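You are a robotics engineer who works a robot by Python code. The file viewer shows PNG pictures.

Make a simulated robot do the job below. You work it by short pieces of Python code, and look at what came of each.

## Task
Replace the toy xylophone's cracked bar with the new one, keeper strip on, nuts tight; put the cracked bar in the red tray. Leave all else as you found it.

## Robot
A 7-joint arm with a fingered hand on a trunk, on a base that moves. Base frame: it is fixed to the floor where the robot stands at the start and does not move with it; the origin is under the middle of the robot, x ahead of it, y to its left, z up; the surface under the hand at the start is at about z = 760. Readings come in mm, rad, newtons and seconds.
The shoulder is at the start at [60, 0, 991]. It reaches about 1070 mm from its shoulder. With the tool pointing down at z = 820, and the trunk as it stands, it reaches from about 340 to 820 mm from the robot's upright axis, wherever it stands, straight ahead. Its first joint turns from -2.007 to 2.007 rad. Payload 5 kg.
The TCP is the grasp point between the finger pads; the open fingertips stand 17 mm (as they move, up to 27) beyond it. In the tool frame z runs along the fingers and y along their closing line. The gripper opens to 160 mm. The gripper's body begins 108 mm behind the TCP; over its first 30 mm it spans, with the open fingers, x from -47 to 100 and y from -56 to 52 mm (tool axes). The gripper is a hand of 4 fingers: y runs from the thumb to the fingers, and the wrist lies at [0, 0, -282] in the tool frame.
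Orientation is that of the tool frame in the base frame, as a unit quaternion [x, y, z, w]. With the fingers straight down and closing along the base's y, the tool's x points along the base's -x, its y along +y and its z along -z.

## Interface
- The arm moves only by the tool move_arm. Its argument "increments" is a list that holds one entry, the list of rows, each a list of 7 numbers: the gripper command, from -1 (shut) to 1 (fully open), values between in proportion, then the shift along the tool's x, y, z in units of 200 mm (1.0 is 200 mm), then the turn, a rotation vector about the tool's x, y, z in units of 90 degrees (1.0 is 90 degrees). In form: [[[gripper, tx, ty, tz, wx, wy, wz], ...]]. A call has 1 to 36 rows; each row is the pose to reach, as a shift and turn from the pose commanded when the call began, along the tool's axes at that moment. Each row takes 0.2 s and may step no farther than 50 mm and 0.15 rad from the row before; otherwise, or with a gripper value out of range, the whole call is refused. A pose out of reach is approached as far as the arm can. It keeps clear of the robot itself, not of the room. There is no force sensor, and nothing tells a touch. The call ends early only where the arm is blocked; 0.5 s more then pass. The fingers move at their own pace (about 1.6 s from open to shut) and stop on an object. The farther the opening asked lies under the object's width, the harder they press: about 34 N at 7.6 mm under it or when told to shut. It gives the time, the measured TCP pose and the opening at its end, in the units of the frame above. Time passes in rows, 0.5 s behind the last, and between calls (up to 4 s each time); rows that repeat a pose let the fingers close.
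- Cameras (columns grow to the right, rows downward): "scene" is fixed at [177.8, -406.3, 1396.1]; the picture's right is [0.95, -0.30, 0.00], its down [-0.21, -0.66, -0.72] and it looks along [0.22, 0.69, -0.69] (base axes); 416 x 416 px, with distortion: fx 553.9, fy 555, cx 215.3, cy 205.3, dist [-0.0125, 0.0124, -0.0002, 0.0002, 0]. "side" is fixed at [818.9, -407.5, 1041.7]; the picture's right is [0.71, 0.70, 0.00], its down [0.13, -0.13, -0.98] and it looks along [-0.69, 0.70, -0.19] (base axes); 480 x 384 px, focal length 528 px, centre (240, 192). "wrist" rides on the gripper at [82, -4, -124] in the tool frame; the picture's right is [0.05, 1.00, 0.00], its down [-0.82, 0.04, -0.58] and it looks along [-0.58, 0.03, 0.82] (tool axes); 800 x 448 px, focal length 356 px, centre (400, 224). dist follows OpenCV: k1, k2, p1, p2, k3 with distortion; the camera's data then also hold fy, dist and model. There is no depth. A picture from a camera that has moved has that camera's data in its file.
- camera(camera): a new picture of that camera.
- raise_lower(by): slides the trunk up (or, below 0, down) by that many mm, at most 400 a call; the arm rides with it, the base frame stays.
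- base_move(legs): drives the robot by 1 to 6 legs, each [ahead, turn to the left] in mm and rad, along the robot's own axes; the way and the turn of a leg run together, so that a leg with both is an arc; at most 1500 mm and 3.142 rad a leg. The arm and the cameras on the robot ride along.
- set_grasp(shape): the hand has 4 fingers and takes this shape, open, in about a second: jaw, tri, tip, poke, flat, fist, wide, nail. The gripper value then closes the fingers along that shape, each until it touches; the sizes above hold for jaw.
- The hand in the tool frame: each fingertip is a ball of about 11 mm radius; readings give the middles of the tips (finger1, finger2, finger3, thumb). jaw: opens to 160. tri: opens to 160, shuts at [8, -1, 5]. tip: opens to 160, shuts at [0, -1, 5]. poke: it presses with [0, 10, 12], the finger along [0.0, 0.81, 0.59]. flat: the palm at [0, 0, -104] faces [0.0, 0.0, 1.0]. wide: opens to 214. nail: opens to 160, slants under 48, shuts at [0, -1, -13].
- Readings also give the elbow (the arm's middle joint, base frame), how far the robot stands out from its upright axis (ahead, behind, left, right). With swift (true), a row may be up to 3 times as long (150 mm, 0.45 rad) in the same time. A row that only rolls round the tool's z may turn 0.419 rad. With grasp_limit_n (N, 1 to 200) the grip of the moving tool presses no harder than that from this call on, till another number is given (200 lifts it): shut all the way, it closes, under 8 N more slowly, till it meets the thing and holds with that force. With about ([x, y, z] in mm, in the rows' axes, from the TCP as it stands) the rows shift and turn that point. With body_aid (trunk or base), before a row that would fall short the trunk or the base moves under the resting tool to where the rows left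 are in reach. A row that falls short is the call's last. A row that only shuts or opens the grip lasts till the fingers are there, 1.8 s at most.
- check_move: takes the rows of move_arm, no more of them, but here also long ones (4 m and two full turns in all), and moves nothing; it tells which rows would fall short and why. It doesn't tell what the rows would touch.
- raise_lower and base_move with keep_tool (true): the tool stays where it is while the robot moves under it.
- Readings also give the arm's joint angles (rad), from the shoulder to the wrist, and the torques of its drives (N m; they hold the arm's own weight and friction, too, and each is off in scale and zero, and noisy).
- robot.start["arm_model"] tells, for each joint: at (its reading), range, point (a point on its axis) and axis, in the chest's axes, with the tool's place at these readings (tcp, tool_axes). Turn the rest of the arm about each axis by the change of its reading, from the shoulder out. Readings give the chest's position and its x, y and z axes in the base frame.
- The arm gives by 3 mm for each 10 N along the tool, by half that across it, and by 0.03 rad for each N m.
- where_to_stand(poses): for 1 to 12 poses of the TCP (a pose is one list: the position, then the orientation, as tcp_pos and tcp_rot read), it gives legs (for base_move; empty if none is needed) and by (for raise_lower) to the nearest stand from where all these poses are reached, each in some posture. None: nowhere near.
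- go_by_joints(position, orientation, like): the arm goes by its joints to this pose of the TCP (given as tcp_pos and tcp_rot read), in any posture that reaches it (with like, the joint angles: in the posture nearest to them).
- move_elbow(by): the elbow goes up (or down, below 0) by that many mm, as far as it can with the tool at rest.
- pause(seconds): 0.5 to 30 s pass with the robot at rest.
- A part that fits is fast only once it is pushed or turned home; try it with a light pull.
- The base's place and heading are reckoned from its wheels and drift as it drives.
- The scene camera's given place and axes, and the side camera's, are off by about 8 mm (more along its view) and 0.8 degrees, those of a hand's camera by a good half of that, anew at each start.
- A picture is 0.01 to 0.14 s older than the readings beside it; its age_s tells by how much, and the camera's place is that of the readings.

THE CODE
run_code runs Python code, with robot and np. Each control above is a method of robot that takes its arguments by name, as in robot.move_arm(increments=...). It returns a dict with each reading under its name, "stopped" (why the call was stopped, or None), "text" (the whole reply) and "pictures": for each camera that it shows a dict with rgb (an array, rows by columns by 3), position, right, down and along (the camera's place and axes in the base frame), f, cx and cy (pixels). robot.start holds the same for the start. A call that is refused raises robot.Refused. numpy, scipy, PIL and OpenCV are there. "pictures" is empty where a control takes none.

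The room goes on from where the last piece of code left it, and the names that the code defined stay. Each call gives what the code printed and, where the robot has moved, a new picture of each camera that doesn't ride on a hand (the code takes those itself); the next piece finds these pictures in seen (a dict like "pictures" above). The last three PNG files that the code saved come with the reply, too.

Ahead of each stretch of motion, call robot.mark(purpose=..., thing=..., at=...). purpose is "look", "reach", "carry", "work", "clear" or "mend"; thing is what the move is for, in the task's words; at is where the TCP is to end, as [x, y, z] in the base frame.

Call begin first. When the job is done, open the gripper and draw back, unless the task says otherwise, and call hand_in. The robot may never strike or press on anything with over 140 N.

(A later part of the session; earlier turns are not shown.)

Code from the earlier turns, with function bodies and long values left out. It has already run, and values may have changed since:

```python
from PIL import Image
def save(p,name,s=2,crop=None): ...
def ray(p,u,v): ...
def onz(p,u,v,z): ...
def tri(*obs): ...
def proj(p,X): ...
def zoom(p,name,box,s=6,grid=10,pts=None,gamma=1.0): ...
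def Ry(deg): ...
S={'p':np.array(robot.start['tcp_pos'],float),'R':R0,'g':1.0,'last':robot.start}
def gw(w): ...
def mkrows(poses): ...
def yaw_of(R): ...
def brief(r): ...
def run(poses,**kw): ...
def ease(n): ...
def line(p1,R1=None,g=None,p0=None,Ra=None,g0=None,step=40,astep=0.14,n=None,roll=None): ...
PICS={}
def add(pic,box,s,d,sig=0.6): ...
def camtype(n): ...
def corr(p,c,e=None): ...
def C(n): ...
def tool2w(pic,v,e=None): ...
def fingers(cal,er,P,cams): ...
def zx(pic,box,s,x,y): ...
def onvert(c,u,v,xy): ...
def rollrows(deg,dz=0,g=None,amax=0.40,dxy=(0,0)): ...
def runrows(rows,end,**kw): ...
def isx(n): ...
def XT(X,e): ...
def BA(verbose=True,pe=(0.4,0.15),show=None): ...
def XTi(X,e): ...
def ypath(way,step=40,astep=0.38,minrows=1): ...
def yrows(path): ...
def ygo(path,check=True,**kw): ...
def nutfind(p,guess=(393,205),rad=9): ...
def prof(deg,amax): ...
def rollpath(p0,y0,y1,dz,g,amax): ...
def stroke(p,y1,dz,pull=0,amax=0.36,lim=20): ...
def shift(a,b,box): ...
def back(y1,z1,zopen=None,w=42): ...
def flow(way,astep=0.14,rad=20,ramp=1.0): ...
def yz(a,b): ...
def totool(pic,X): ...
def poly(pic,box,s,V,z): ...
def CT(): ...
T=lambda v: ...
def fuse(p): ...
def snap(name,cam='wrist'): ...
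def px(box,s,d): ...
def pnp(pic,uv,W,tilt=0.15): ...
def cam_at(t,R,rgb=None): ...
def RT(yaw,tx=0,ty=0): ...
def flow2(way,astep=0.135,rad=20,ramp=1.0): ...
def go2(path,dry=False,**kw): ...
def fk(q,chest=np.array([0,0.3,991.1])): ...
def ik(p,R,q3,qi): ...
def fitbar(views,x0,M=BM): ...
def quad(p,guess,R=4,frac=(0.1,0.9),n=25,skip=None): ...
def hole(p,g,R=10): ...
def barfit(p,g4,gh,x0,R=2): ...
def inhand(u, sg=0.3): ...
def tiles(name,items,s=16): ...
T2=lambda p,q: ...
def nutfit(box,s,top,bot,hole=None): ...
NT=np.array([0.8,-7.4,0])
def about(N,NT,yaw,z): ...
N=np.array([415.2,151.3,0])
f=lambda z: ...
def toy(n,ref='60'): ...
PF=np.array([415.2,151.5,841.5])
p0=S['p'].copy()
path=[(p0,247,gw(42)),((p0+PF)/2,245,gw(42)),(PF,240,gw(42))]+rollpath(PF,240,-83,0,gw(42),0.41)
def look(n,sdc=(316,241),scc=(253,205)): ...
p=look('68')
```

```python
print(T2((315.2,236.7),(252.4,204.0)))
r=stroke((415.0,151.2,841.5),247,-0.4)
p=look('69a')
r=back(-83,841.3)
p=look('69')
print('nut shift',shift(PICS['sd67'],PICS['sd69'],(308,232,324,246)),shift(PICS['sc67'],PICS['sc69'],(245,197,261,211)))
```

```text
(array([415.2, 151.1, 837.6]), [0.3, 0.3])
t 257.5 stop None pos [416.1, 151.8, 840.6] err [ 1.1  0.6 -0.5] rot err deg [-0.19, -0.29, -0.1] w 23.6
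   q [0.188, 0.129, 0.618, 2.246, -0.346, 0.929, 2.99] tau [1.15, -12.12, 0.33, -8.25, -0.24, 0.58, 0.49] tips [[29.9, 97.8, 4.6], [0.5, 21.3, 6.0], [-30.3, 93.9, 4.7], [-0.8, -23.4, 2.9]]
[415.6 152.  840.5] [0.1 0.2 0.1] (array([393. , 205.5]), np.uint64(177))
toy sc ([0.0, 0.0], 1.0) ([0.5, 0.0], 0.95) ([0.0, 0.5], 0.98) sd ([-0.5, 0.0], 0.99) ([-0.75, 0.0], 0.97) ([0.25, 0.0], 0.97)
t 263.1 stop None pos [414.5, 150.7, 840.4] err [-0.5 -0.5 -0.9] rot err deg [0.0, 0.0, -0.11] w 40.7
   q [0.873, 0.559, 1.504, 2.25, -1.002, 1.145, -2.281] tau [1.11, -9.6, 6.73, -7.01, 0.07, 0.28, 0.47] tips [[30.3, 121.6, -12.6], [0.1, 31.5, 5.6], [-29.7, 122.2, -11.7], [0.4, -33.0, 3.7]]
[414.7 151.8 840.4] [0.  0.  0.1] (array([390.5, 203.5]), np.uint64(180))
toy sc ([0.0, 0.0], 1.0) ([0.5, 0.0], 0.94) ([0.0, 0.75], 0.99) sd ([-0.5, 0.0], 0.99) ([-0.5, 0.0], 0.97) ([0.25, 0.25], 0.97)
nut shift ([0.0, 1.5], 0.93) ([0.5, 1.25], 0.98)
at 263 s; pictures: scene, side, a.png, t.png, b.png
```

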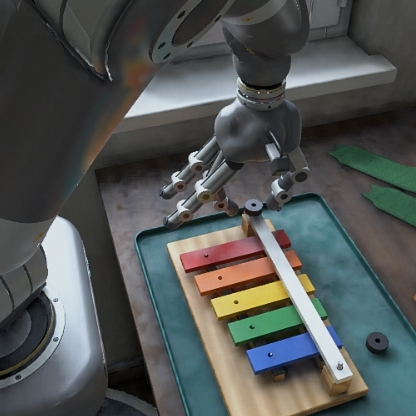

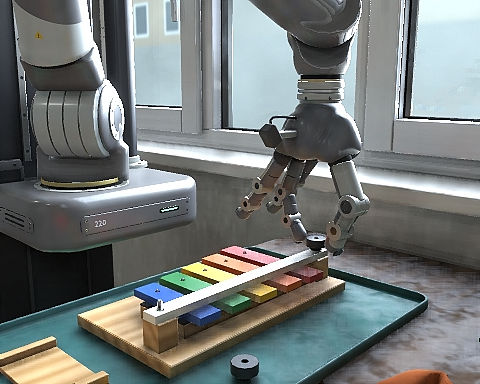

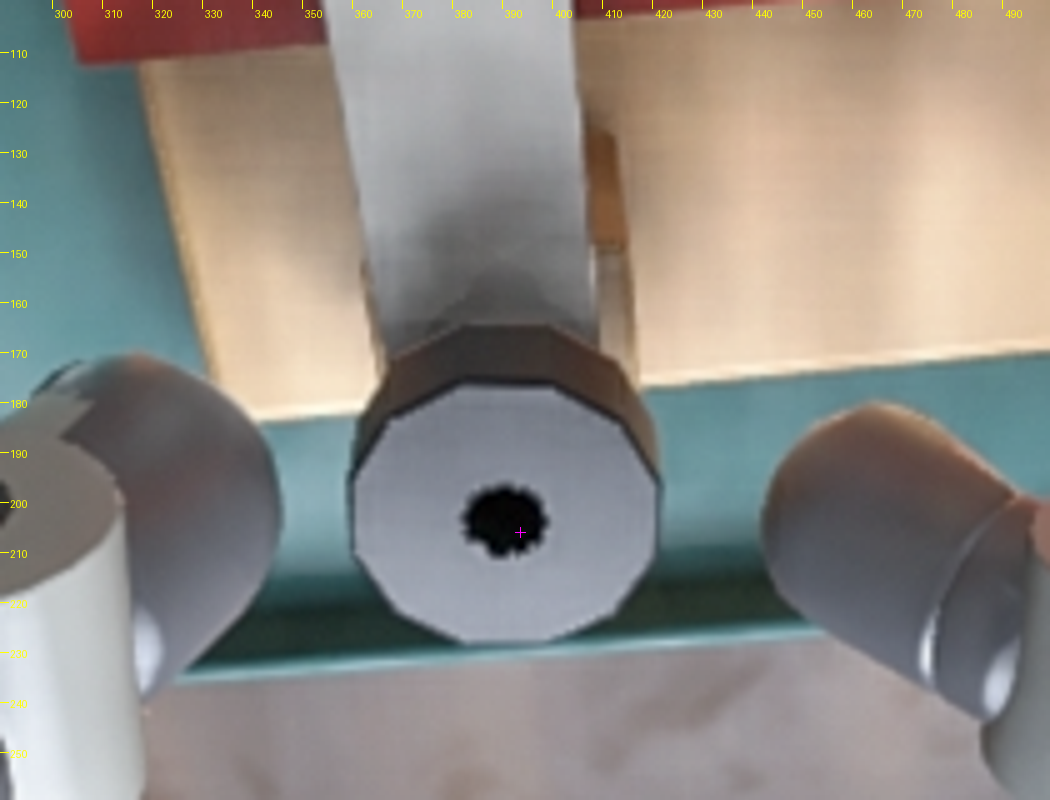

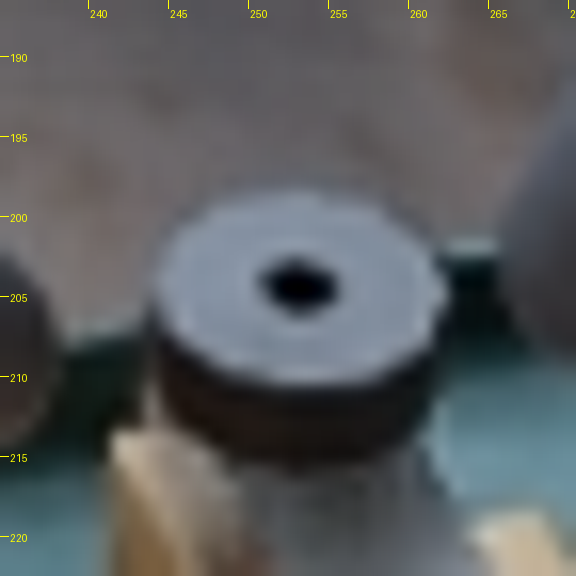

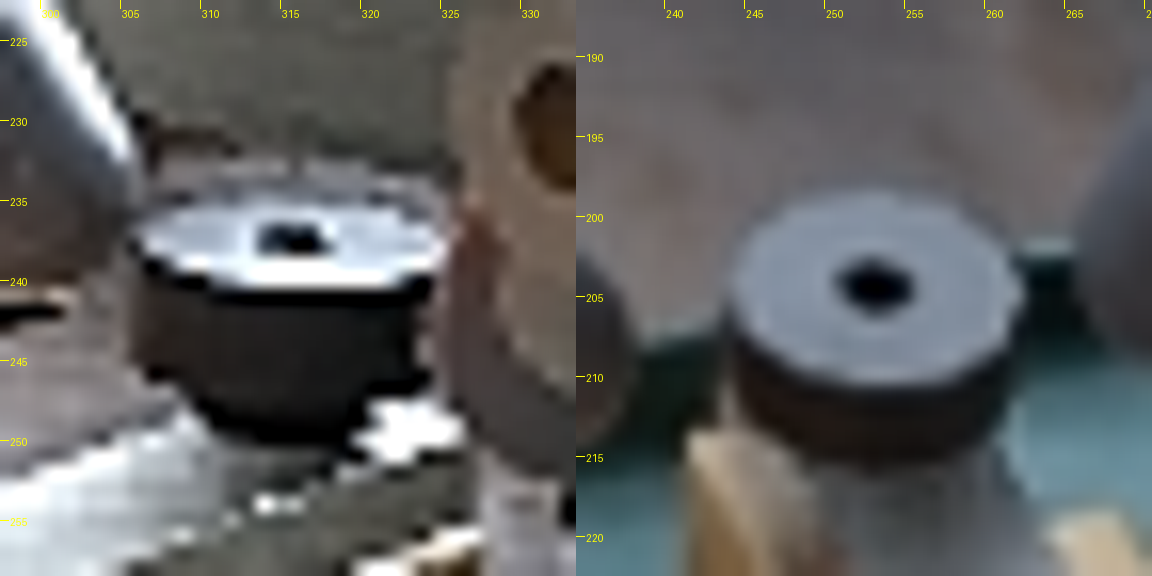

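```python
print(T2((315.8,237.4),(253.2,204.4)))
print([k for k in PICS if k[:2] in('sd','sc')])
for k in ['sd15','sd16','sd17','sd18','sd19','sd20','sd21','sd22']:
    if k in PICS: print(k,shift(PICS['sd69'],PICS[k],(308,233,324,246)),shift(PICS['sd69'],PICS[k],(320,272,350,295)))
for k in ['w21','w22','w23','w24','w25']:
    if k in PICS: print(k,PICS[k]['cp'],PICS[k]['tcp'],nutfind(PICS[k]))
```

```text
(array([416.4, 150.8, 836.8]), [0.2, 0.2])
['sc0', 'sd0', 'sc1', 'sd1', 'sc2', 'sd2', 'sc3', 'sd3', 'sc7', 'sd7', 'sd8', 'sd11', 'sd13', 'sd14', 'sc14', 'sd16', 'sd17', 'sd18', 'sd19', 'sd21', 'sc21', 'sd23', 'sdx', 'sd28', 'sc28', 'sd29', 'sd30', 'sd31', 'sd32', 'sd33', 'sd34', 'sc34', 'sd35', 'sd36', 'sd40', 'sc40', 'sd41', 'sd42', 'sc42', 'sd45', 'sd46', 'sd48', 'sd49', 'sd50', 'sd51', 'sd52', 'sd53', 'sd55', 'sc55', 'sd56', 'sc56', 'sd57', 'sc57', 'sd58', 'sc58', 'sd59', 'sc59', 'sd60', 'sc60', 'sd62', 'sd63', 'sc63', 'sd64', 'sc64', 'sd65', 'sc65', 'sd66', 'sc66', 'sd67', 'sc67', 'sd68a', 'sc68a', 'sd68', 'sc68', 'sd69a', 'sc69a', 'sd69', 'sc69']
sd16 ([0.0, 0.5], 0.93) ([0.25, -0.25], 0.96)
sd17 ([0.0, 0.5], 0.93) ([0.25, -0.25], 0.97)
sd18 ([0.0, 0.5], 0.93) ([0.25, -0.25], 0.96)
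sd19 ([0.75, 0.5], 0.8) ([0.5, -0.25], 0.76)
sd21 ([0.0, 0.5], 0.94) ([0.25, -0.25], 0.97)
w21 [416.9 151.9 862. ] [417.3 152.4 861.3] (array([393., 210.]), np.uint64(350))
w22 [415.3 152.  839.4] [415.6 151.9 838.5] (array([393.5, 208. ]), np.uint64(146))
w23 [415.3 152.  839.4] [416.1 152.2 838.6] (array([393.5, 208. ]), np.uint64(156))
w24 [415.3 152.  841.6] [415.6 152.8 840.8] (array([393.5, 203.5]), np.uint64(123))
w25 [415.3 152.  842.2] [415.3 152.2 841.6] (array([395. , 204.5]), np.uint64(176))
at 263 s; pictures: none, as the robot has not moved
```

```python
tiles('a.png',[(PICS['sd18'],(316,243),14,14),(PICS['sd21'],(316,243),14,14),(PICS['sd69'],(316,243),14,14)],s=16)
tiles('b.png',[(PICS['sc14'],(253,207),14,14),(PICS['sc21'],(253,207),14,14),(PICS['sc69'],(253,207),14,14)],s=16)
def hole(p,u,v,hw=4,hh=2):
    A=p['rgb'].astype(float).mean(2)[v-hh:v+hh+1,u-hw:u+hw+1];w=np.clip(np.percentile(A,75)-A,0,None)**1.5
    ys,xs=np.mgrid[v-hh:v+hh+1,u-hw:u+hw+1];return np.array([(w*xs).sum(),(w*ys).sum()])/w.sum()
for n,v1,v2 in [('21',238,205),('65',235,203),('66',236,203),('67',236,203),('68',237,204),('69',237,204)]:
    h1=hole(PICS['sd'+n],316,v1,4,1);h2=hole(PICS['sc'+n],253,v2,4,3);print(n,h1.round(2).tolist(),h2.round(2).tolist(),T2(h1,h2)[0].round(2).tolist())
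```

```text
21 [315.98, 238.06] [252.63, 204.69] [415.95, 151.74, 835.56]
65 [315.58, 235.42] [252.99, 202.82] [415.93, 150.98, 839.66]
66 [315.96, 236.03] [252.98, 203.26] [416.16, 151.36, 838.62]
67 [315.91, 236.04] [252.88, 203.25] [416.03, 151.44, 838.58]
68 [315.18, 236.85] [252.55, 204.14] [415.34, 150.84, 837.46]
69 [315.86, 237.56] [253.27, 204.49] [416.51, 150.74, 836.64]
at 263 s; pictures: a.png, t.png, b.png
```

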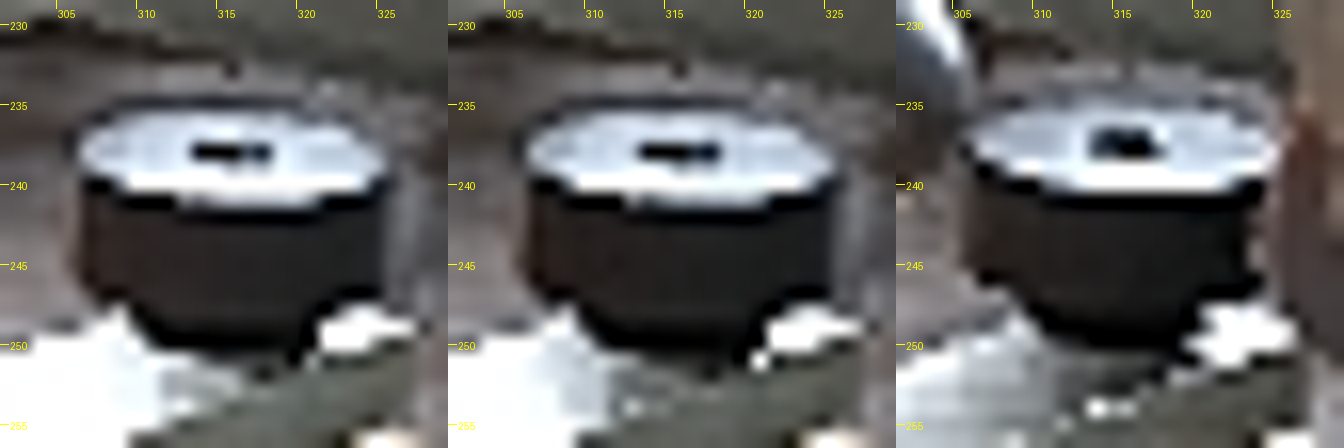

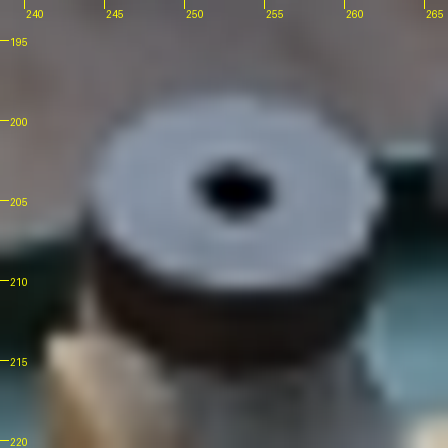

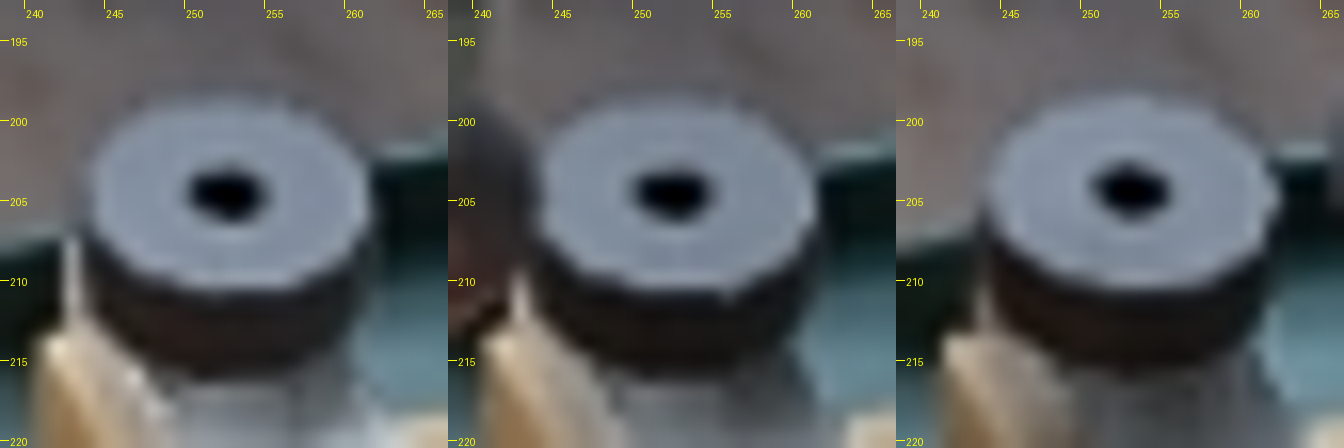

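```python
r=stroke((415.7,151.0,840.8),157,-0.2)
p=look('70')
```

```text
t 267.7 stop None pos [416.3, 151.8, 838.9] err [ 0.6  0.8 -1.7] rot err deg [0.0, 0.0, 0.04] w 20.9
   q [0.305, 0.145, 0.745, 2.25, -0.384, 0.92, 1.461] tau [0.74, -11.06, 1.43, -8.53, -0.07, 0.15, 0.48] tips [[29.8, 95.3, 5.1], [-0.3, 21.1, 6.1], [-30.5, 95.0, 3.6], [-0.5, -23.8, 4.2]]
[415.8 151.7 839.5] [-0. -0. -0.] (array([394., 207.]), np.uint64(147))
toy sc ([0.0, 0.25], 1.0) ([0.5, 0.25], 0.99) ([0.25, 1.0], 0.98) sd ([-1.0, 0.25], 0.99) ([-0.75, 0.0], 0.96) ([0.0, 0.25], 0.97)
at 268 s; pictures: scene, side, a.png, t.png, b.png
```

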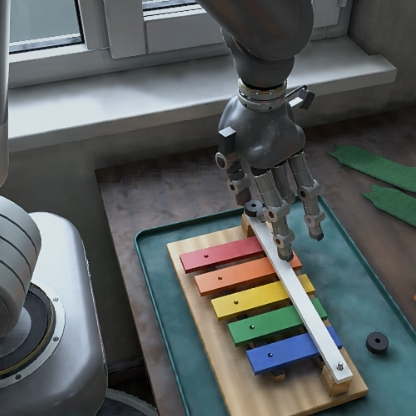

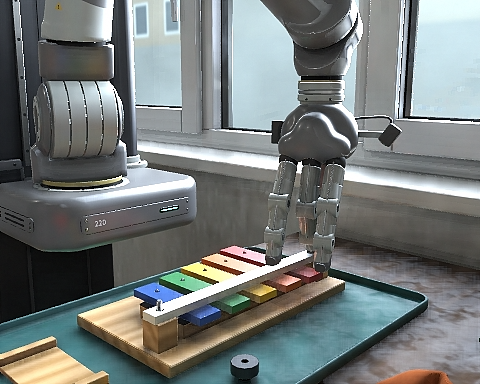

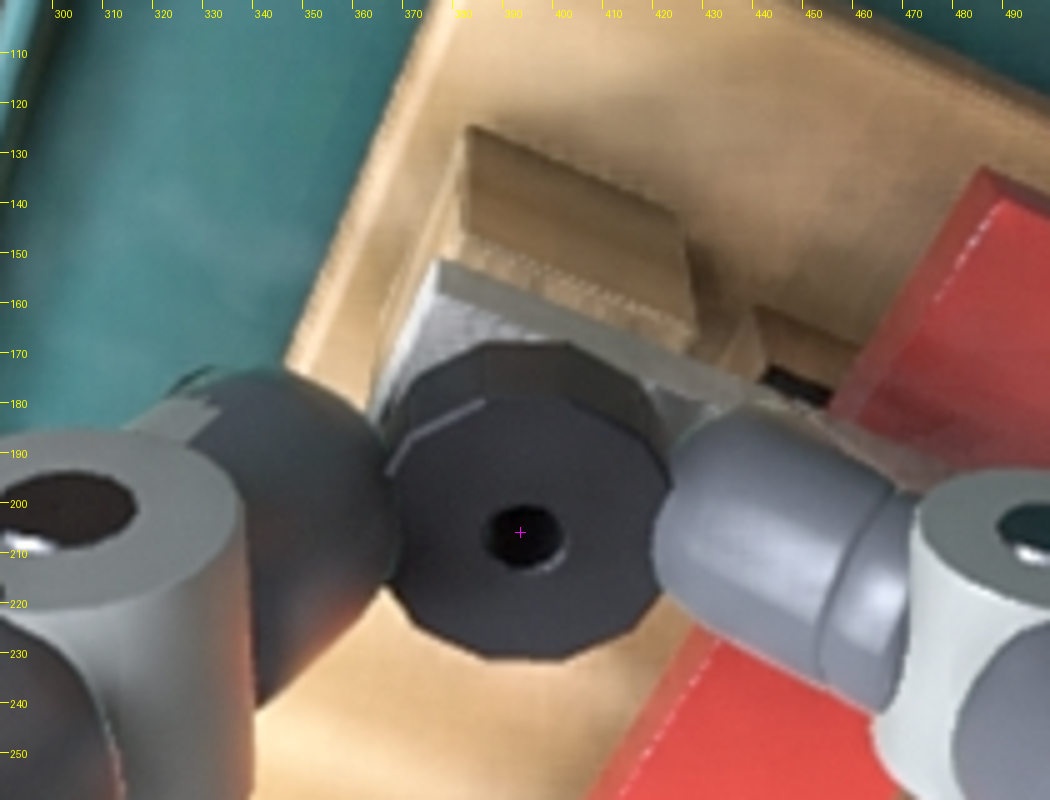

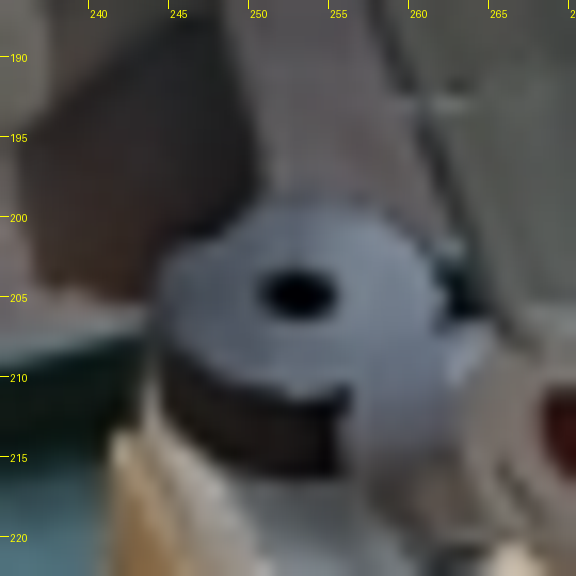

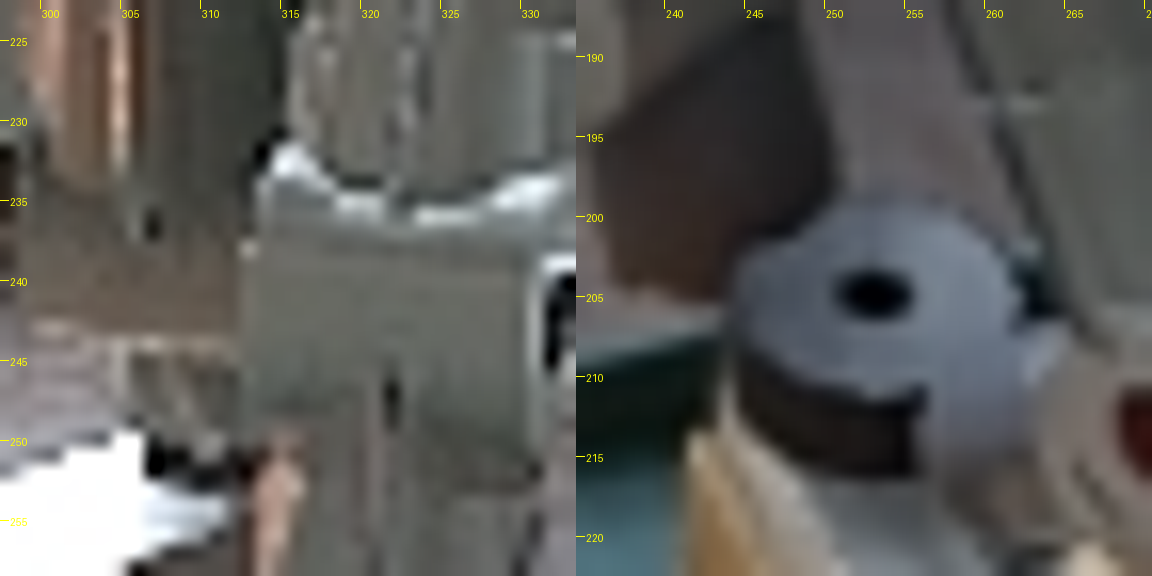

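```python
from scipy.ndimage import map_coordinates,gaussian_filter
from scipy.optimize import minimize
def nutang(p,z=3.8):
    ct=CT();A=p['rgb'].astype(float);G=[gaussian_filter(A[...,i],0.6) for i in range(3)]
    h,_=nutfind(p);c0=onz(ct,*h,z)
    def score(x):
        s=0
        for ks,hh in (((4,5,6),0),((-2,-1,0),10.5)):
            for k in ks:
                a0,a1=np.radians(15+30*k+x[2]),np.radians(45+30*k+x[2])
                P0=proj(ct,c0+[x[0]+13.7*np.cos(a0),x[1]+13.7*np.sin(a0),hh]);P1=proj(ct,c0+[x[0]+13.7*np.cos(a1),x[1]+13.7*np.sin(a1),hh])
                if hh: P0=P0+[0,x[3]];P1=P1+[0,x[3]]
                t=np.linspace(0.03,0.97,14)[:,None];Q=P0+(P1-P0)*t;n=np.array([-(P1-P0)[1],(P1-P0)[0]]);n/=np.linalg.norm(n)
                d=np.array([map_coordinates(g,(Q+0.7*n).T[::-1],order=1)-map_coordinates(g,(Q-0.7*n).T[::-1],order=1) for g in G])
                s+=np.sqrt(np.linalg.norm(d,axis=0)+1).sum()
        return -s+0.02*x[3]**2
    best=min((minimize(score,[0,0,t,0],method='Nelder-Mead',options=dict(initial_simplex=np.array([0,0,t,0])+np.vstack([np.zeros(4),np.diag([.3,.3,3,.5])]),xatol=.02,fatol=.02)) for t in (-10,0,10)),key=lambda r:r.fun)
    return round((best.x[2]+15)%30-15,1),(c0[:2]+best.x[:2]).round(1).tolist()
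for k in ['w67','w68a','w68','w69a','w69','w70']: print(k,nutang(PICS[k]))
def toyd(n,ref):
    s=[shift(PICS['sd'+ref],PICS['sd'+n],(72,300,120,340))[0],shift(PICS['sd'+ref],PICS['sd'+n],(150,345,200,367))[0],shift(PICS['sc'+ref],PICS['sc'+n],(215,375,250,398))[0]]
    return s,float(np.abs(s).max())
def snug(y1,n,ref,lim=20,k=3,dz=0):
    p0=S['p'].copy();y0=S['yaw']
    r=ygo([(p0+[0,0,dz*s],y0+(y1-y0)*s,-1.0) for s in np.linspace(0,1,k+1)[1:]],grasp_limit_n=lim)
    p=snap('w'+n);snap('sd'+n,'side');snap('sc'+n,'scene')
    an=nutang(p);td=toyd(n,ref);print('   yaw',y1,'nut angle',an,'toy',td)
    return an[0],td[1],r
a0=nutang(PICS['w70'])[0]
for i,y in enumerate([187,217,247]):
    an,td,r=snug(y,'71%d'%i,'70')
    if abs(an-a0)>2.5 or td>1.5: break
n='71%d'%i
zoom(PICS['w'+n],'a.png',(290,100,500,260),5,grid=10,gamma=0.8,pts=[(393.5,206)])
```

```text
w67 (np.float64(-0.8), [-1.7, 0.0])
w68a (np.float64(-2.7), [-1.9, 0.4])
w68 (np.float64(-2.3), [0.6, 0.7])
w69a (np.float64(-0.3), [0.1, -0.2])
w69 (np.float64(-1.1), [1.2, -1.6])
w70 (np.float64(-1.7), [-0.8, 0.2])
t 268.7 stop None pos [416.0, 151.9, 839.0] err [ 0.3  0.9 -1.6] rot err deg [-0.35, -0.09, 0.34] w 20.9
   q [0.291, 0.143, 0.733, 2.246, -0.384, 0.927, 1.988] tau [0.05, -11.46, 1.07, -8.97, -0.05, 0.06, 0.51] tips [[29.8, 95.3, 5.1], [-0.3, 21.1, 6.1], [-30.5, 95.0, 3.6], [-0.5, -23.8, 4.2]]
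   yaw 187 nut angle (np.float64(-2.4), [-0.6, 0.2]) toy ([[0.0, 0.0], [0.0, 0.0], [0.0, 0.25]], 0.25)
t 269.7 stop None pos [415.8, 151.8, 838.9] err [ 0.1  0.8 -1.7] rot err deg [-0.04, -0.11, 0.09] w 20.9
   q [0.225, 0.134, 0.66, 2.25, -0.358, 0.922, 2.485] tau [-0.01, -11.79, 1.09, -8.69, 0.03, 0.24, 0.48] tips [[29.8, 95.3, 5.1], [-0.3, 21.1, 6.1], [-30.5, 95.0, 3.6], [-0.5, -23.8, 4.2]]
   yaw 217 nut angle (np.float64(-4.8), [-0.7, 0.5]) toy ([[0.0, 0.0], [0.0, 0.0], [0.0, 0.25]], 0.25)
at 270 s; pictures: scene, side, a.png
```

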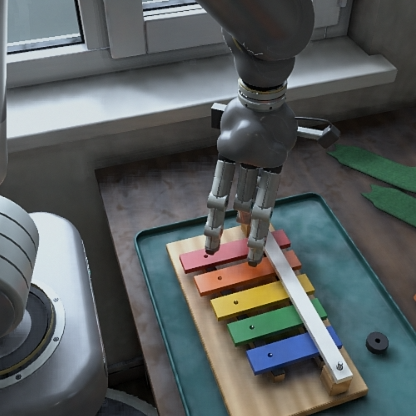

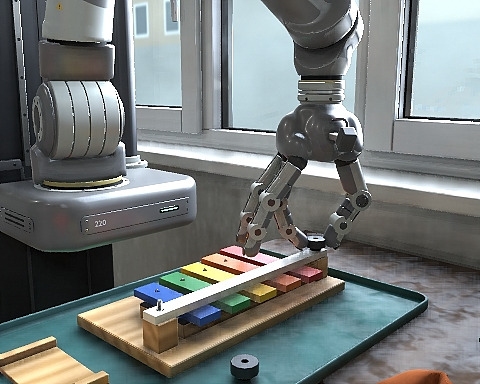

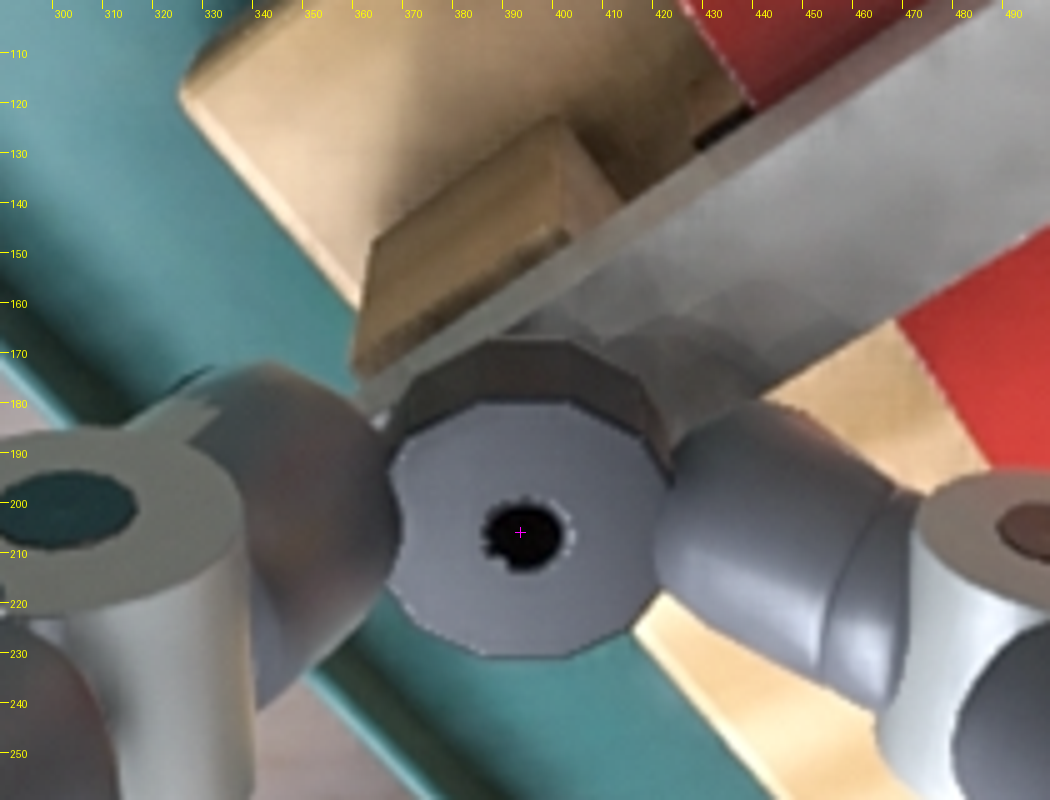

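```python
an,td,r=snug(247,'72','70')
def nt(names,f='a.png'):
    ims=[]
    for k in names:
        zoom(PICS[k],'/tmp/t.png',(352,160,438,240),5,grid=10,gamma=0.6);ims.append(Image.open('/tmp/t.png').copy())
    im=Image.new('RGB',(sum(i.width for i in ims),ims[0].height));x=0
    for i in ims: im.paste(i,(x,0));x+=i.width
    im.save(f)
nt(['w70','w711','w72'])
h1=hole(PICS['sd72'],316,238,4,1);h2=hole(PICS['sc72'],253,205,4,3);print(h1.round(2).tolist(),h2.round(2).tolist(),T2(h1,h2)[0].round(2).tolist())
tiles('b.png',[(PICS['sd21'],(316,243),14,14),(PICS['sd72'],(316,243),14,14),(PICS['sc72'],(253,207),14,14)],s=16)
```

```text
t 270.7 stop None pos [415.7, 151.4, 840.4] err [ 0.   0.4 -0.2] rot err deg [-0.19, 0.13, 0.25] w 20.9
   q [0.157, 0.129, 0.59, 2.246, -0.347, 0.925, 3.002] tau [-0.44, -12.69, 1.39, -9.86, 0.17, 0.05, 0.48] tips [[29.8, 95.3, 5.1], [-0.3, 21.1, 6.1], [-30.5, 95.0, 3.6], [-0.5, -23.8, 4.2]]
   yaw 247 nut angle (np.float64(-2.2), [-0.5, 0.5]) toy ([[0.75, 0.0], [0.5, -0.25], [0.0, -0.25]], 0.75)
[315.67, 237.47] [252.57, 204.54] [415.67, 151.32, 836.39]
at 271 s; pictures: scene, side, a.png, t.png, b.png
```

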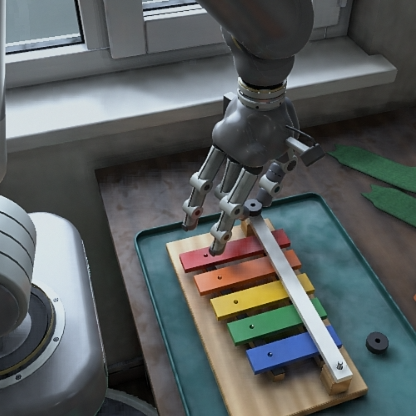

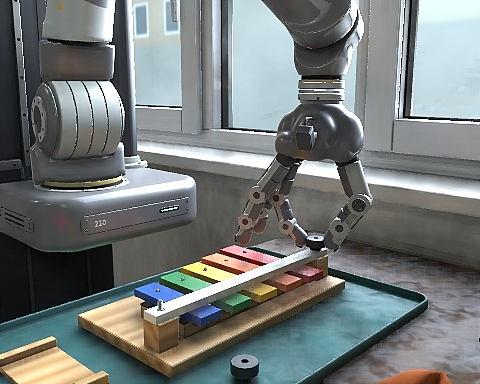

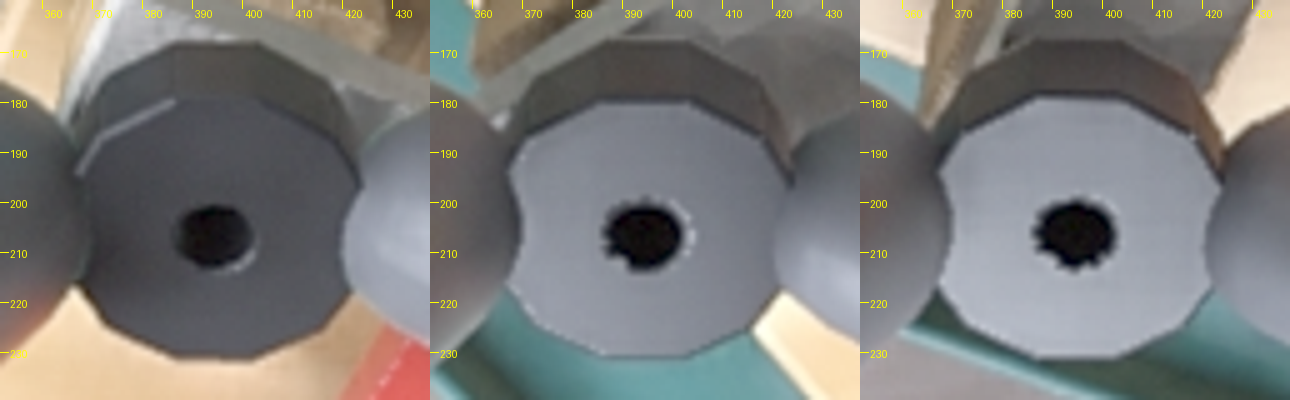

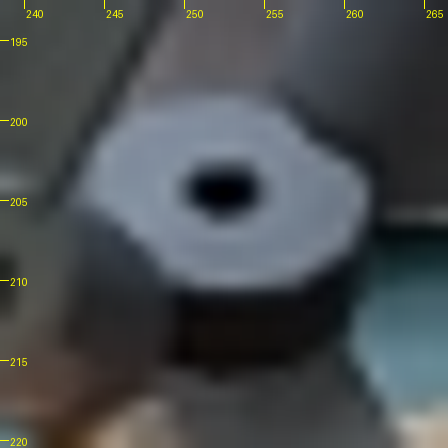

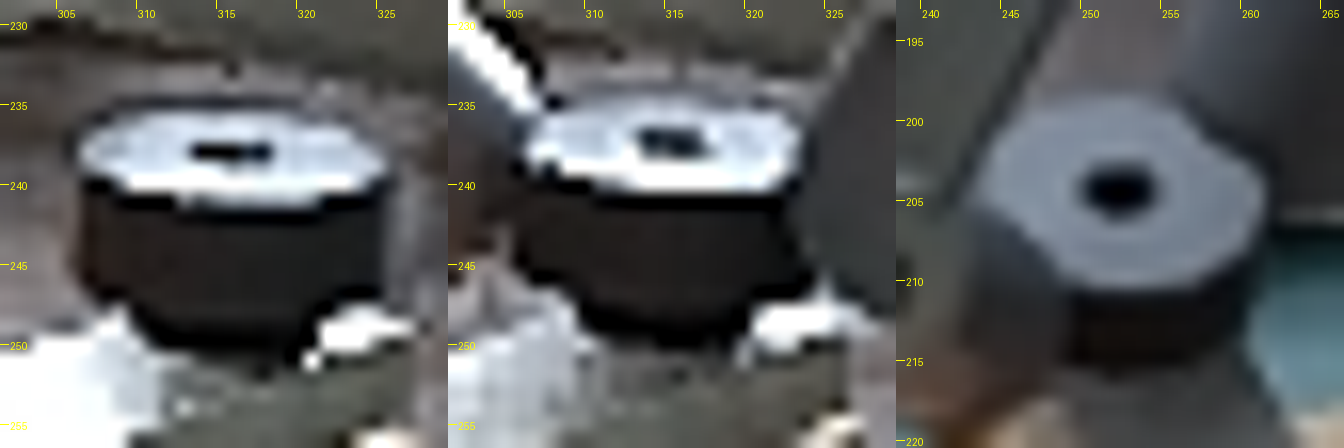

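```python
r=back(37,840.7)
p=look('73')
h1=hole(PICS['sd73'],316,238,4,1);h2=hole(PICS['sc73'],253,205,4,3);print(h1.round(2).tolist(),h2.round(2).tolist(),T2(h1,h2)[0].round(2).tolist(),nutang(p))
```

```text
t 274.5 stop None pos [413.8, 150.8, 840.3] err [-1.9 -0.2 -0.4] rot err deg [0.04, -0.25, -0.02] w 39.5
   q [0.653, 0.227, 1.138, 2.251, -0.541, 0.948, -0.499] tau [0.09, -8.32, 2.29, -7.94, 0.04, 0.1, 0.52] tips [[29.7, 125.0, -15.2], [0.3, 31.2, 7.0], [-30.0, 123.4, -13.7], [0.3, -34.3, 4.6]]
[414.5 151.3 840.5] [-0.1 -0.1 -0. ] (array([395. , 201.5]), np.uint64(133))
toy sc ([0.0, 0.5], 1.0) ([-0.25, 0.0], 0.99) ([-0.25, -0.25], 0.99) sd ([0.0, 0.0], 0.99) ([0.0, -0.25], 0.96) ([-0.25, 0.0], 0.97)
[315.68, 237.91] [252.26, 205.24] [415.35, 151.41, 835.42] (np.float64(-1.5), [1.9, 0.1])
at 275 s; pictures: scene, side, a.png, t.png, b.png
```

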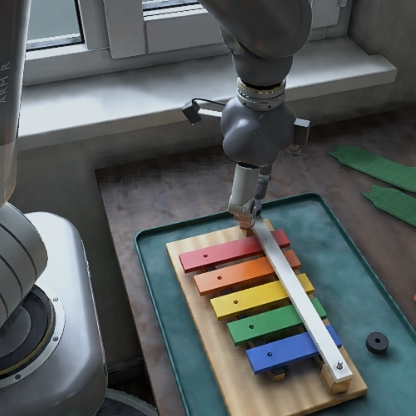

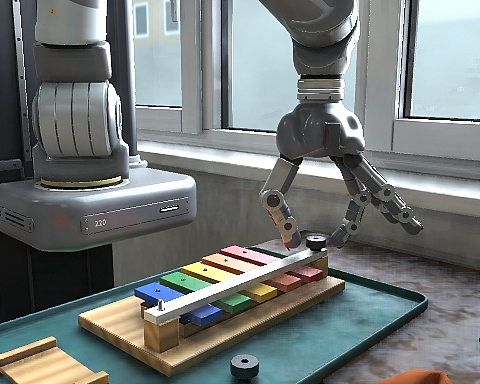

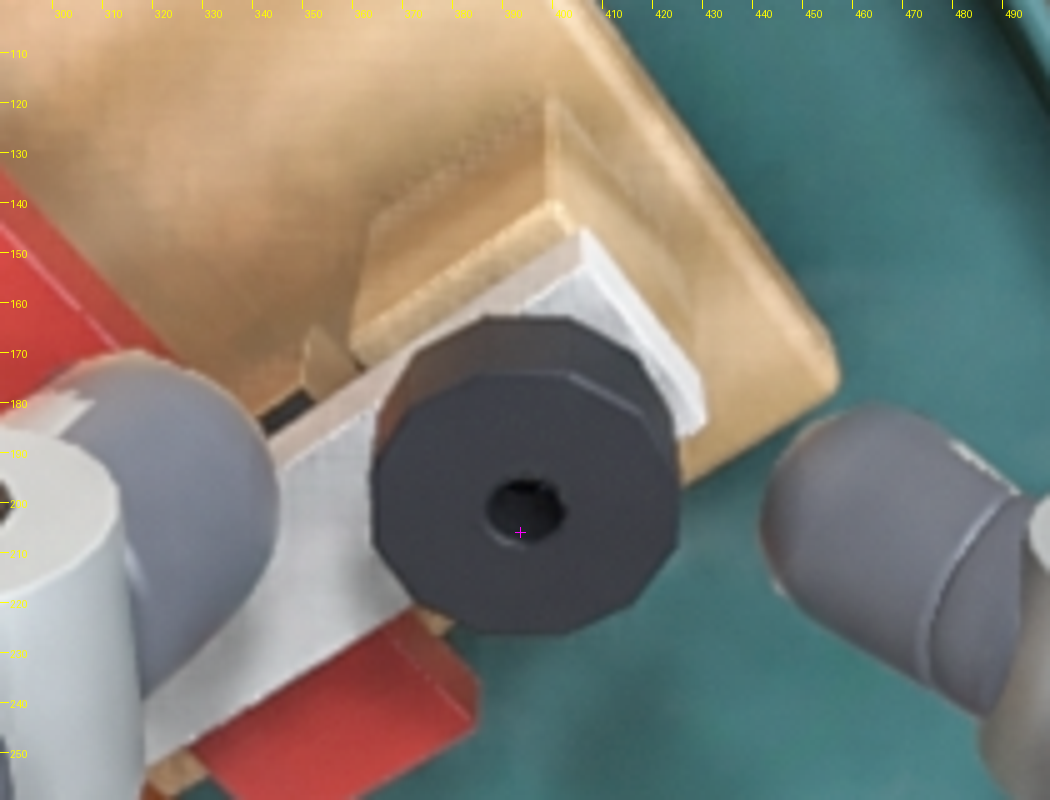

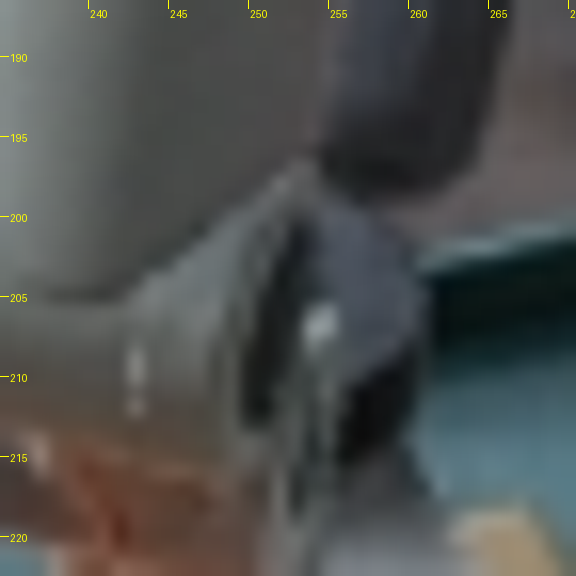

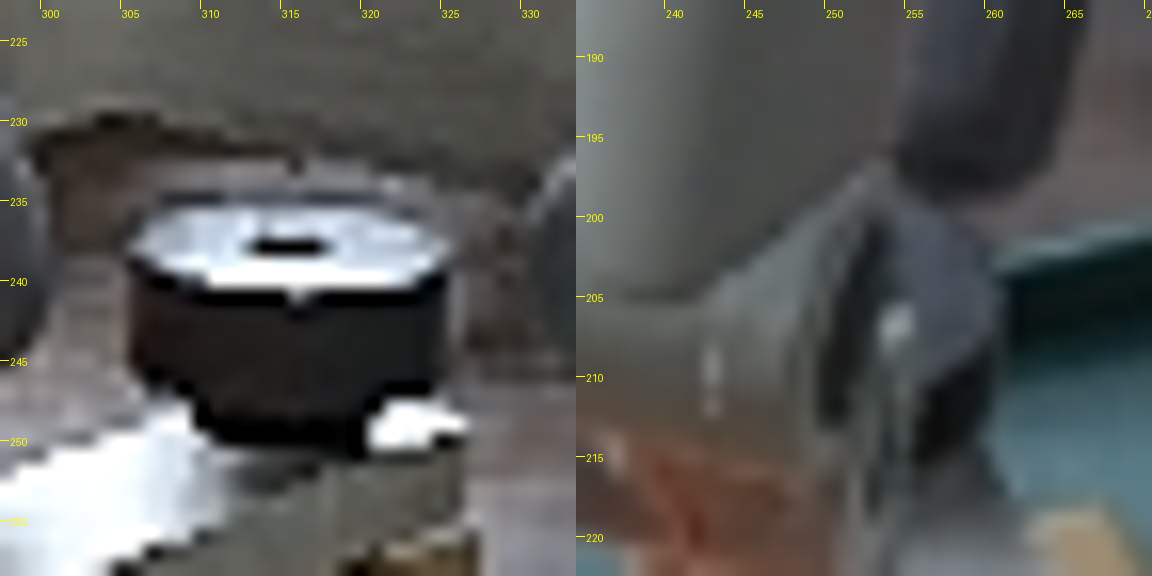

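```python
r=stroke((415.5,151.5,839.6),62,0,amax=0.2)
p=snap('w74');snap('sd74','side');snap('sc74','scene')
print(nutang(p),toyd('74','73'))
nt(['w73','w74'])
```

```text
t 277.0 stop None pos [415.0, 152.7, 839.9] err [-0.5  1.2  0.3] rot err deg [-0.12, -0.2, 0.26] w 22.0
   q [0.562, 0.197, 1.037, 2.253, -0.489, 0.934, -0.098] tau [-0.07, -9.4, 3.02, -9.58, 0.31, -0.55, 0.48] tips [[30.5, 95.6, 4.3], [0.2, 21.1, 5.5], [-30.0, 99.7, 2.9], [0.6, -23.5, 3.2]]
(np.float64(-4.2), [-0.5, 0.3]) ([[0.0, 0.0], [0.0, 0.0], [0.0, -0.25]], 0.25)
at 277 s; pictures: scene, side, t.png, a.png
```

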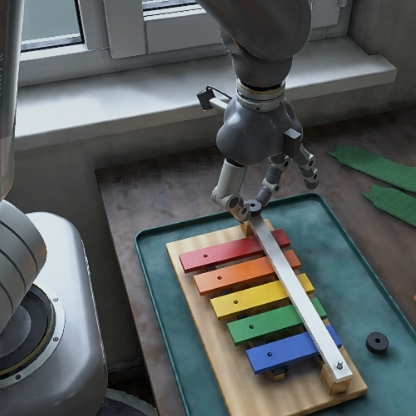

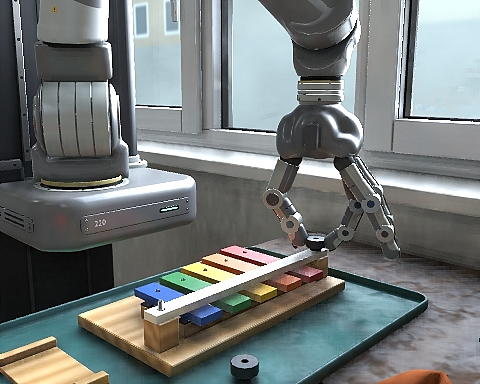

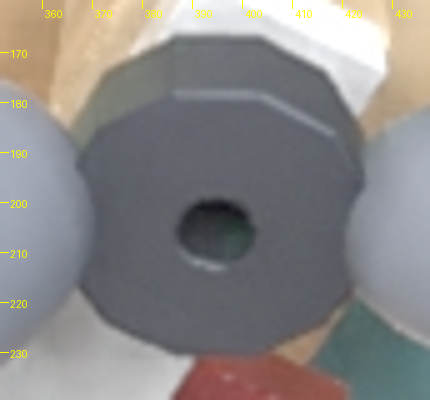

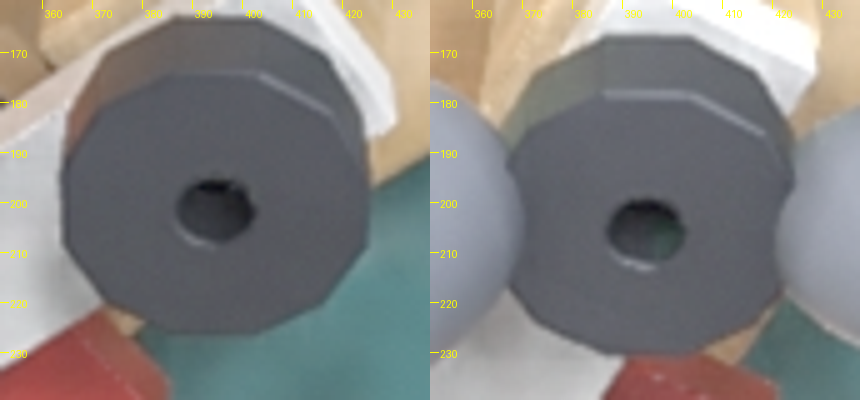

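```python
def tighten(tag,ref,ymax,step=20,a0=-2.5,lim=20):
    i=0;t0=np.array(S['last']['fingertips'])
    while S['yaw']+step<=ymax:
        n='%s_%d'%(tag,i);i+=1
        an,td,r=snug(S['yaw']+step,n,ref,lim=lim,k=2)
        dt=np.abs(np.array(r['fingertips'])-t0)[[1,3]].max()
        if abs(an-a0)>4 or td>1.6 or dt>1.6: print('stop',an,td,dt);break
    return n
n=tighten('75','74',205)
nt(['w74','w'+n])
```

```text
t 277.8 stop None pos [415.3, 152.3, 839.7] err [-0.2  0.8  0.1] rot err deg [-0.15, -0.17, 0.13] w 22.0
   q [0.499, 0.182, 0.963, 2.251, -0.457, 0.929, 0.222] tau [0.25, -10.27, 1.95, -8.81, 0.07, -0.21, 0.5] tips [[30.0, 94.6, 4.2], [0.2, 21.1, 5.5], [-29.8, 95.3, 3.3], [0.6, -23.5, 3.2]]
   yaw 82.0 nut angle (np.float64(-0.1), [-0.2, 0.3]) toy ([[0.0, 0.0], [0.0, 0.0], [0.0, -0.25]], 0.25)
t 278.5 stop None pos [415.2, 152.3, 839.7] err [-0.3  0.8  0.1] rot err deg [-0.27, -0.22, 0.02] w 22.0
   q [0.44, 0.168, 0.897, 2.251, -0.435, 0.925, 0.55] tau [0.51, -10.79, 1.23, -8.99, -0.09, -0.06, 0.54] tips [[30.0, 94.6, 4.2], [0.2, 21.1, 5.5], [-29.8, 95.3, 3.3], [0.6, -23.5, 3.2]]
   yaw 102.0 nut angle (np.float64(-2.7), [-0.1, 0.4]) toy ([[0.0, 0.0], [0.0, 0.0], [0.0, -0.25]], 0.25)
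t 279.2 stop None pos [415.1, 152.5, 839.6] err [-0.4  1.   0. ] rot err deg [-0.25, -0.27, 0.1] w 22.0
   q [0.382, 0.157, 0.836, 2.25, -0.415, 0.925, 0.885] tau [0.37, -11.11, 1.07, -9.09, -0.1, 0.08, 0.51] tips [[30.0, 94.6, 4.2], [0.2, 21.1, 5.5], [-29.8, 95.3, 3.3], [0.6, -23.5, 3.2]]
   yaw 122.0 nut angle (np.float64(-2.1), [-0.1, 0.3]) toy ([[0.0, 0.0], [0.0, 0.0], [0.0, -0.25]], 0.25)
t 279.9 stop None pos [415.1, 152.7, 839.5] err [-0.4  1.2 -0.1] rot err deg [-0.29, 0.14, 0.19] w 22.0
   q [0.333, 0.147, 0.78, 2.253, -0.391, 0.916, 1.215] tau [0.17, -10.67, 1.2, -8.94, -0.07, 0.09, 0.51] tips [[30.0, 94.6, 4.2], [0.2, 21.1, 5.5], [-29.8, 95.3, 3.3], [0.6, -23.5, 3.2]]
   yaw 142.0 nut angle (np.float64(-2.7), [-0.0, 0.3]) toy ([[0.0, 0.0], [0.0, 0.0], [0.0, 0.0]], 0.0)
t 280.6 stop None pos [415.2, 152.8, 839.5] err [-0.3  1.3 -0.1] rot err deg [-0.24, 0.08, 0.17] w 22.0
   q [0.283, 0.141, 0.726, 2.251, -0.382, 0.918, 1.555] tau [0.5, -11.93, 0.82, -8.77, -0.22, 0.03, 0.56] tips [[30.0, 94.6, 4.2], [0.2, 21.1, 5.5], [-29.8, 95.3, 3.3], [0.6, -23.5, 3.2]]
   yaw 162.0 nut angle (np.float64(-2.7), [-0.0, 0.4]) toy ([[0.0, 0.0], [0.0, 0.0], [-0.25, -0.75]], 0.75)
t 281.3 stop None pos [415.3, 152.8, 839.5] err [-0.2  1.3 -0.1] rot err deg [0.12, 0.23, 0.06] w 22.0
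   q [0.239, 0.134, 0.677, 2.253, -0.36, 0.911, 1.885] tau [0.26, -11.59, 0.86, -8.98, -0.08, 0.13, 0.52] tips [[30.0, 94.6, 4.2], [0.2, 21.1, 5.5], [-29.8, 95.3, 3.3], [0.6, -23.5, 3.2]]
   yaw 182.0 nut angle (np.float64(-2.7), [-0.0, 0.4]) toy ([[0.0, 0.0], [-0.25, 0.0], [0.0, 0.0]], 0.25)
t 282.2 stop None pos [416.1, 151.5, 839.6] err [0.6 0.  0. ] rot err deg [-0.07, 0.25, 0.01] w 22.0
   q [0.192, 0.134, 0.63, 2.25, -0.358, 0.916, 2.231] tau [0.26, -11.68, 0.66, -8.96, -0.05, 0.24, 0.61] tips [[30.0, 94.6, 4.2], [0.2, 21.1, 5.5], [-29.8, 95.3, 3.3], [0.6, -23.5, 3.2]]
   yaw 202.0 nut angle (np.float64(-5.9), [-0.1, 0.2]) toy ([[0.0, 0.0], [-0.25, 0.0], [0.0, 0.0]], 0.25)
at 282 s; pictures: scene, side, t.png, a.png
```

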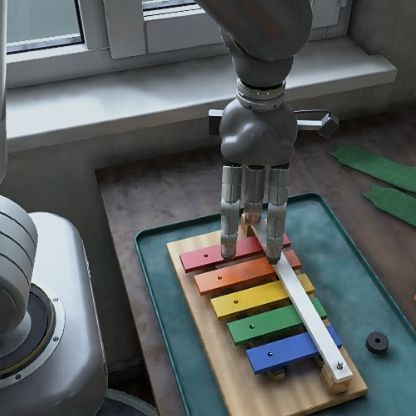

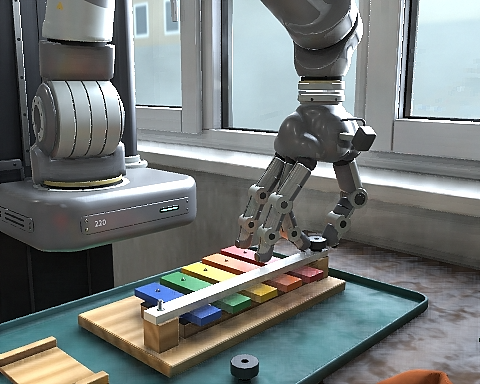

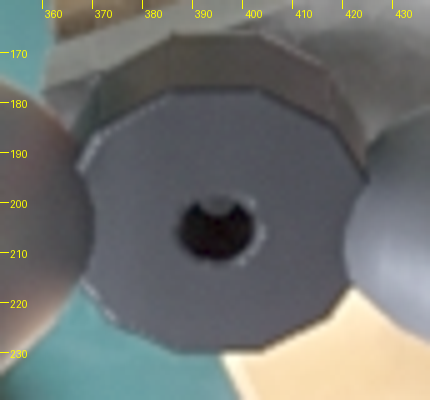

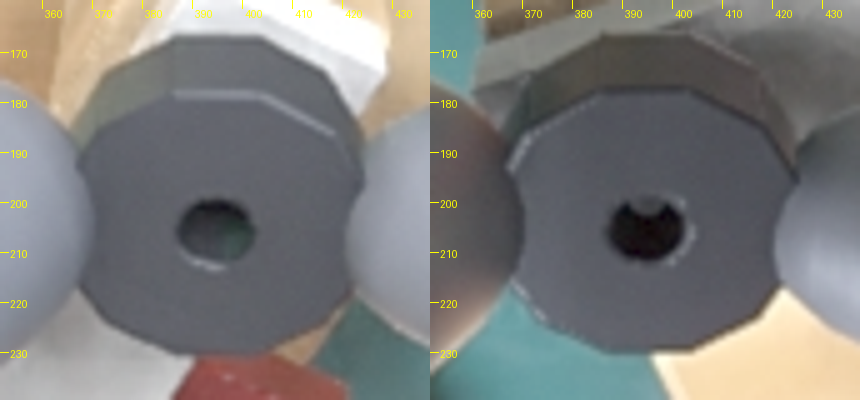

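```python
an,td,r=snug(217,'76','74',k=2)
nt(['w75_5','w75_6','w76'])
```

```text
t 283.1 stop None pos [416.3, 151.4, 839.6] err [ 0.8 -0.1  0. ] rot err deg [-0.11, 0.04, -0.06] w 22.0
   q [0.162, 0.131, 0.597, 2.25, -0.349, 0.916, 2.478] tau [0.67, -12.77, 0.39, -8.48, 0.07, 0.29, 0.6] tips [[30.0, 94.6, 4.2], [0.2, 21.1, 5.5], [-29.8, 95.3, 3.3], [0.6, -23.5, 3.2]]
   yaw 217 nut angle (np.float64(-6.0), [-0.4, 0.3]) toy ([[-0.25, 0.0], [-0.5, 0.0], [0.0, 0.25]], 0.5)
at 283 s; pictures: scene, side, t.png, a.png
```

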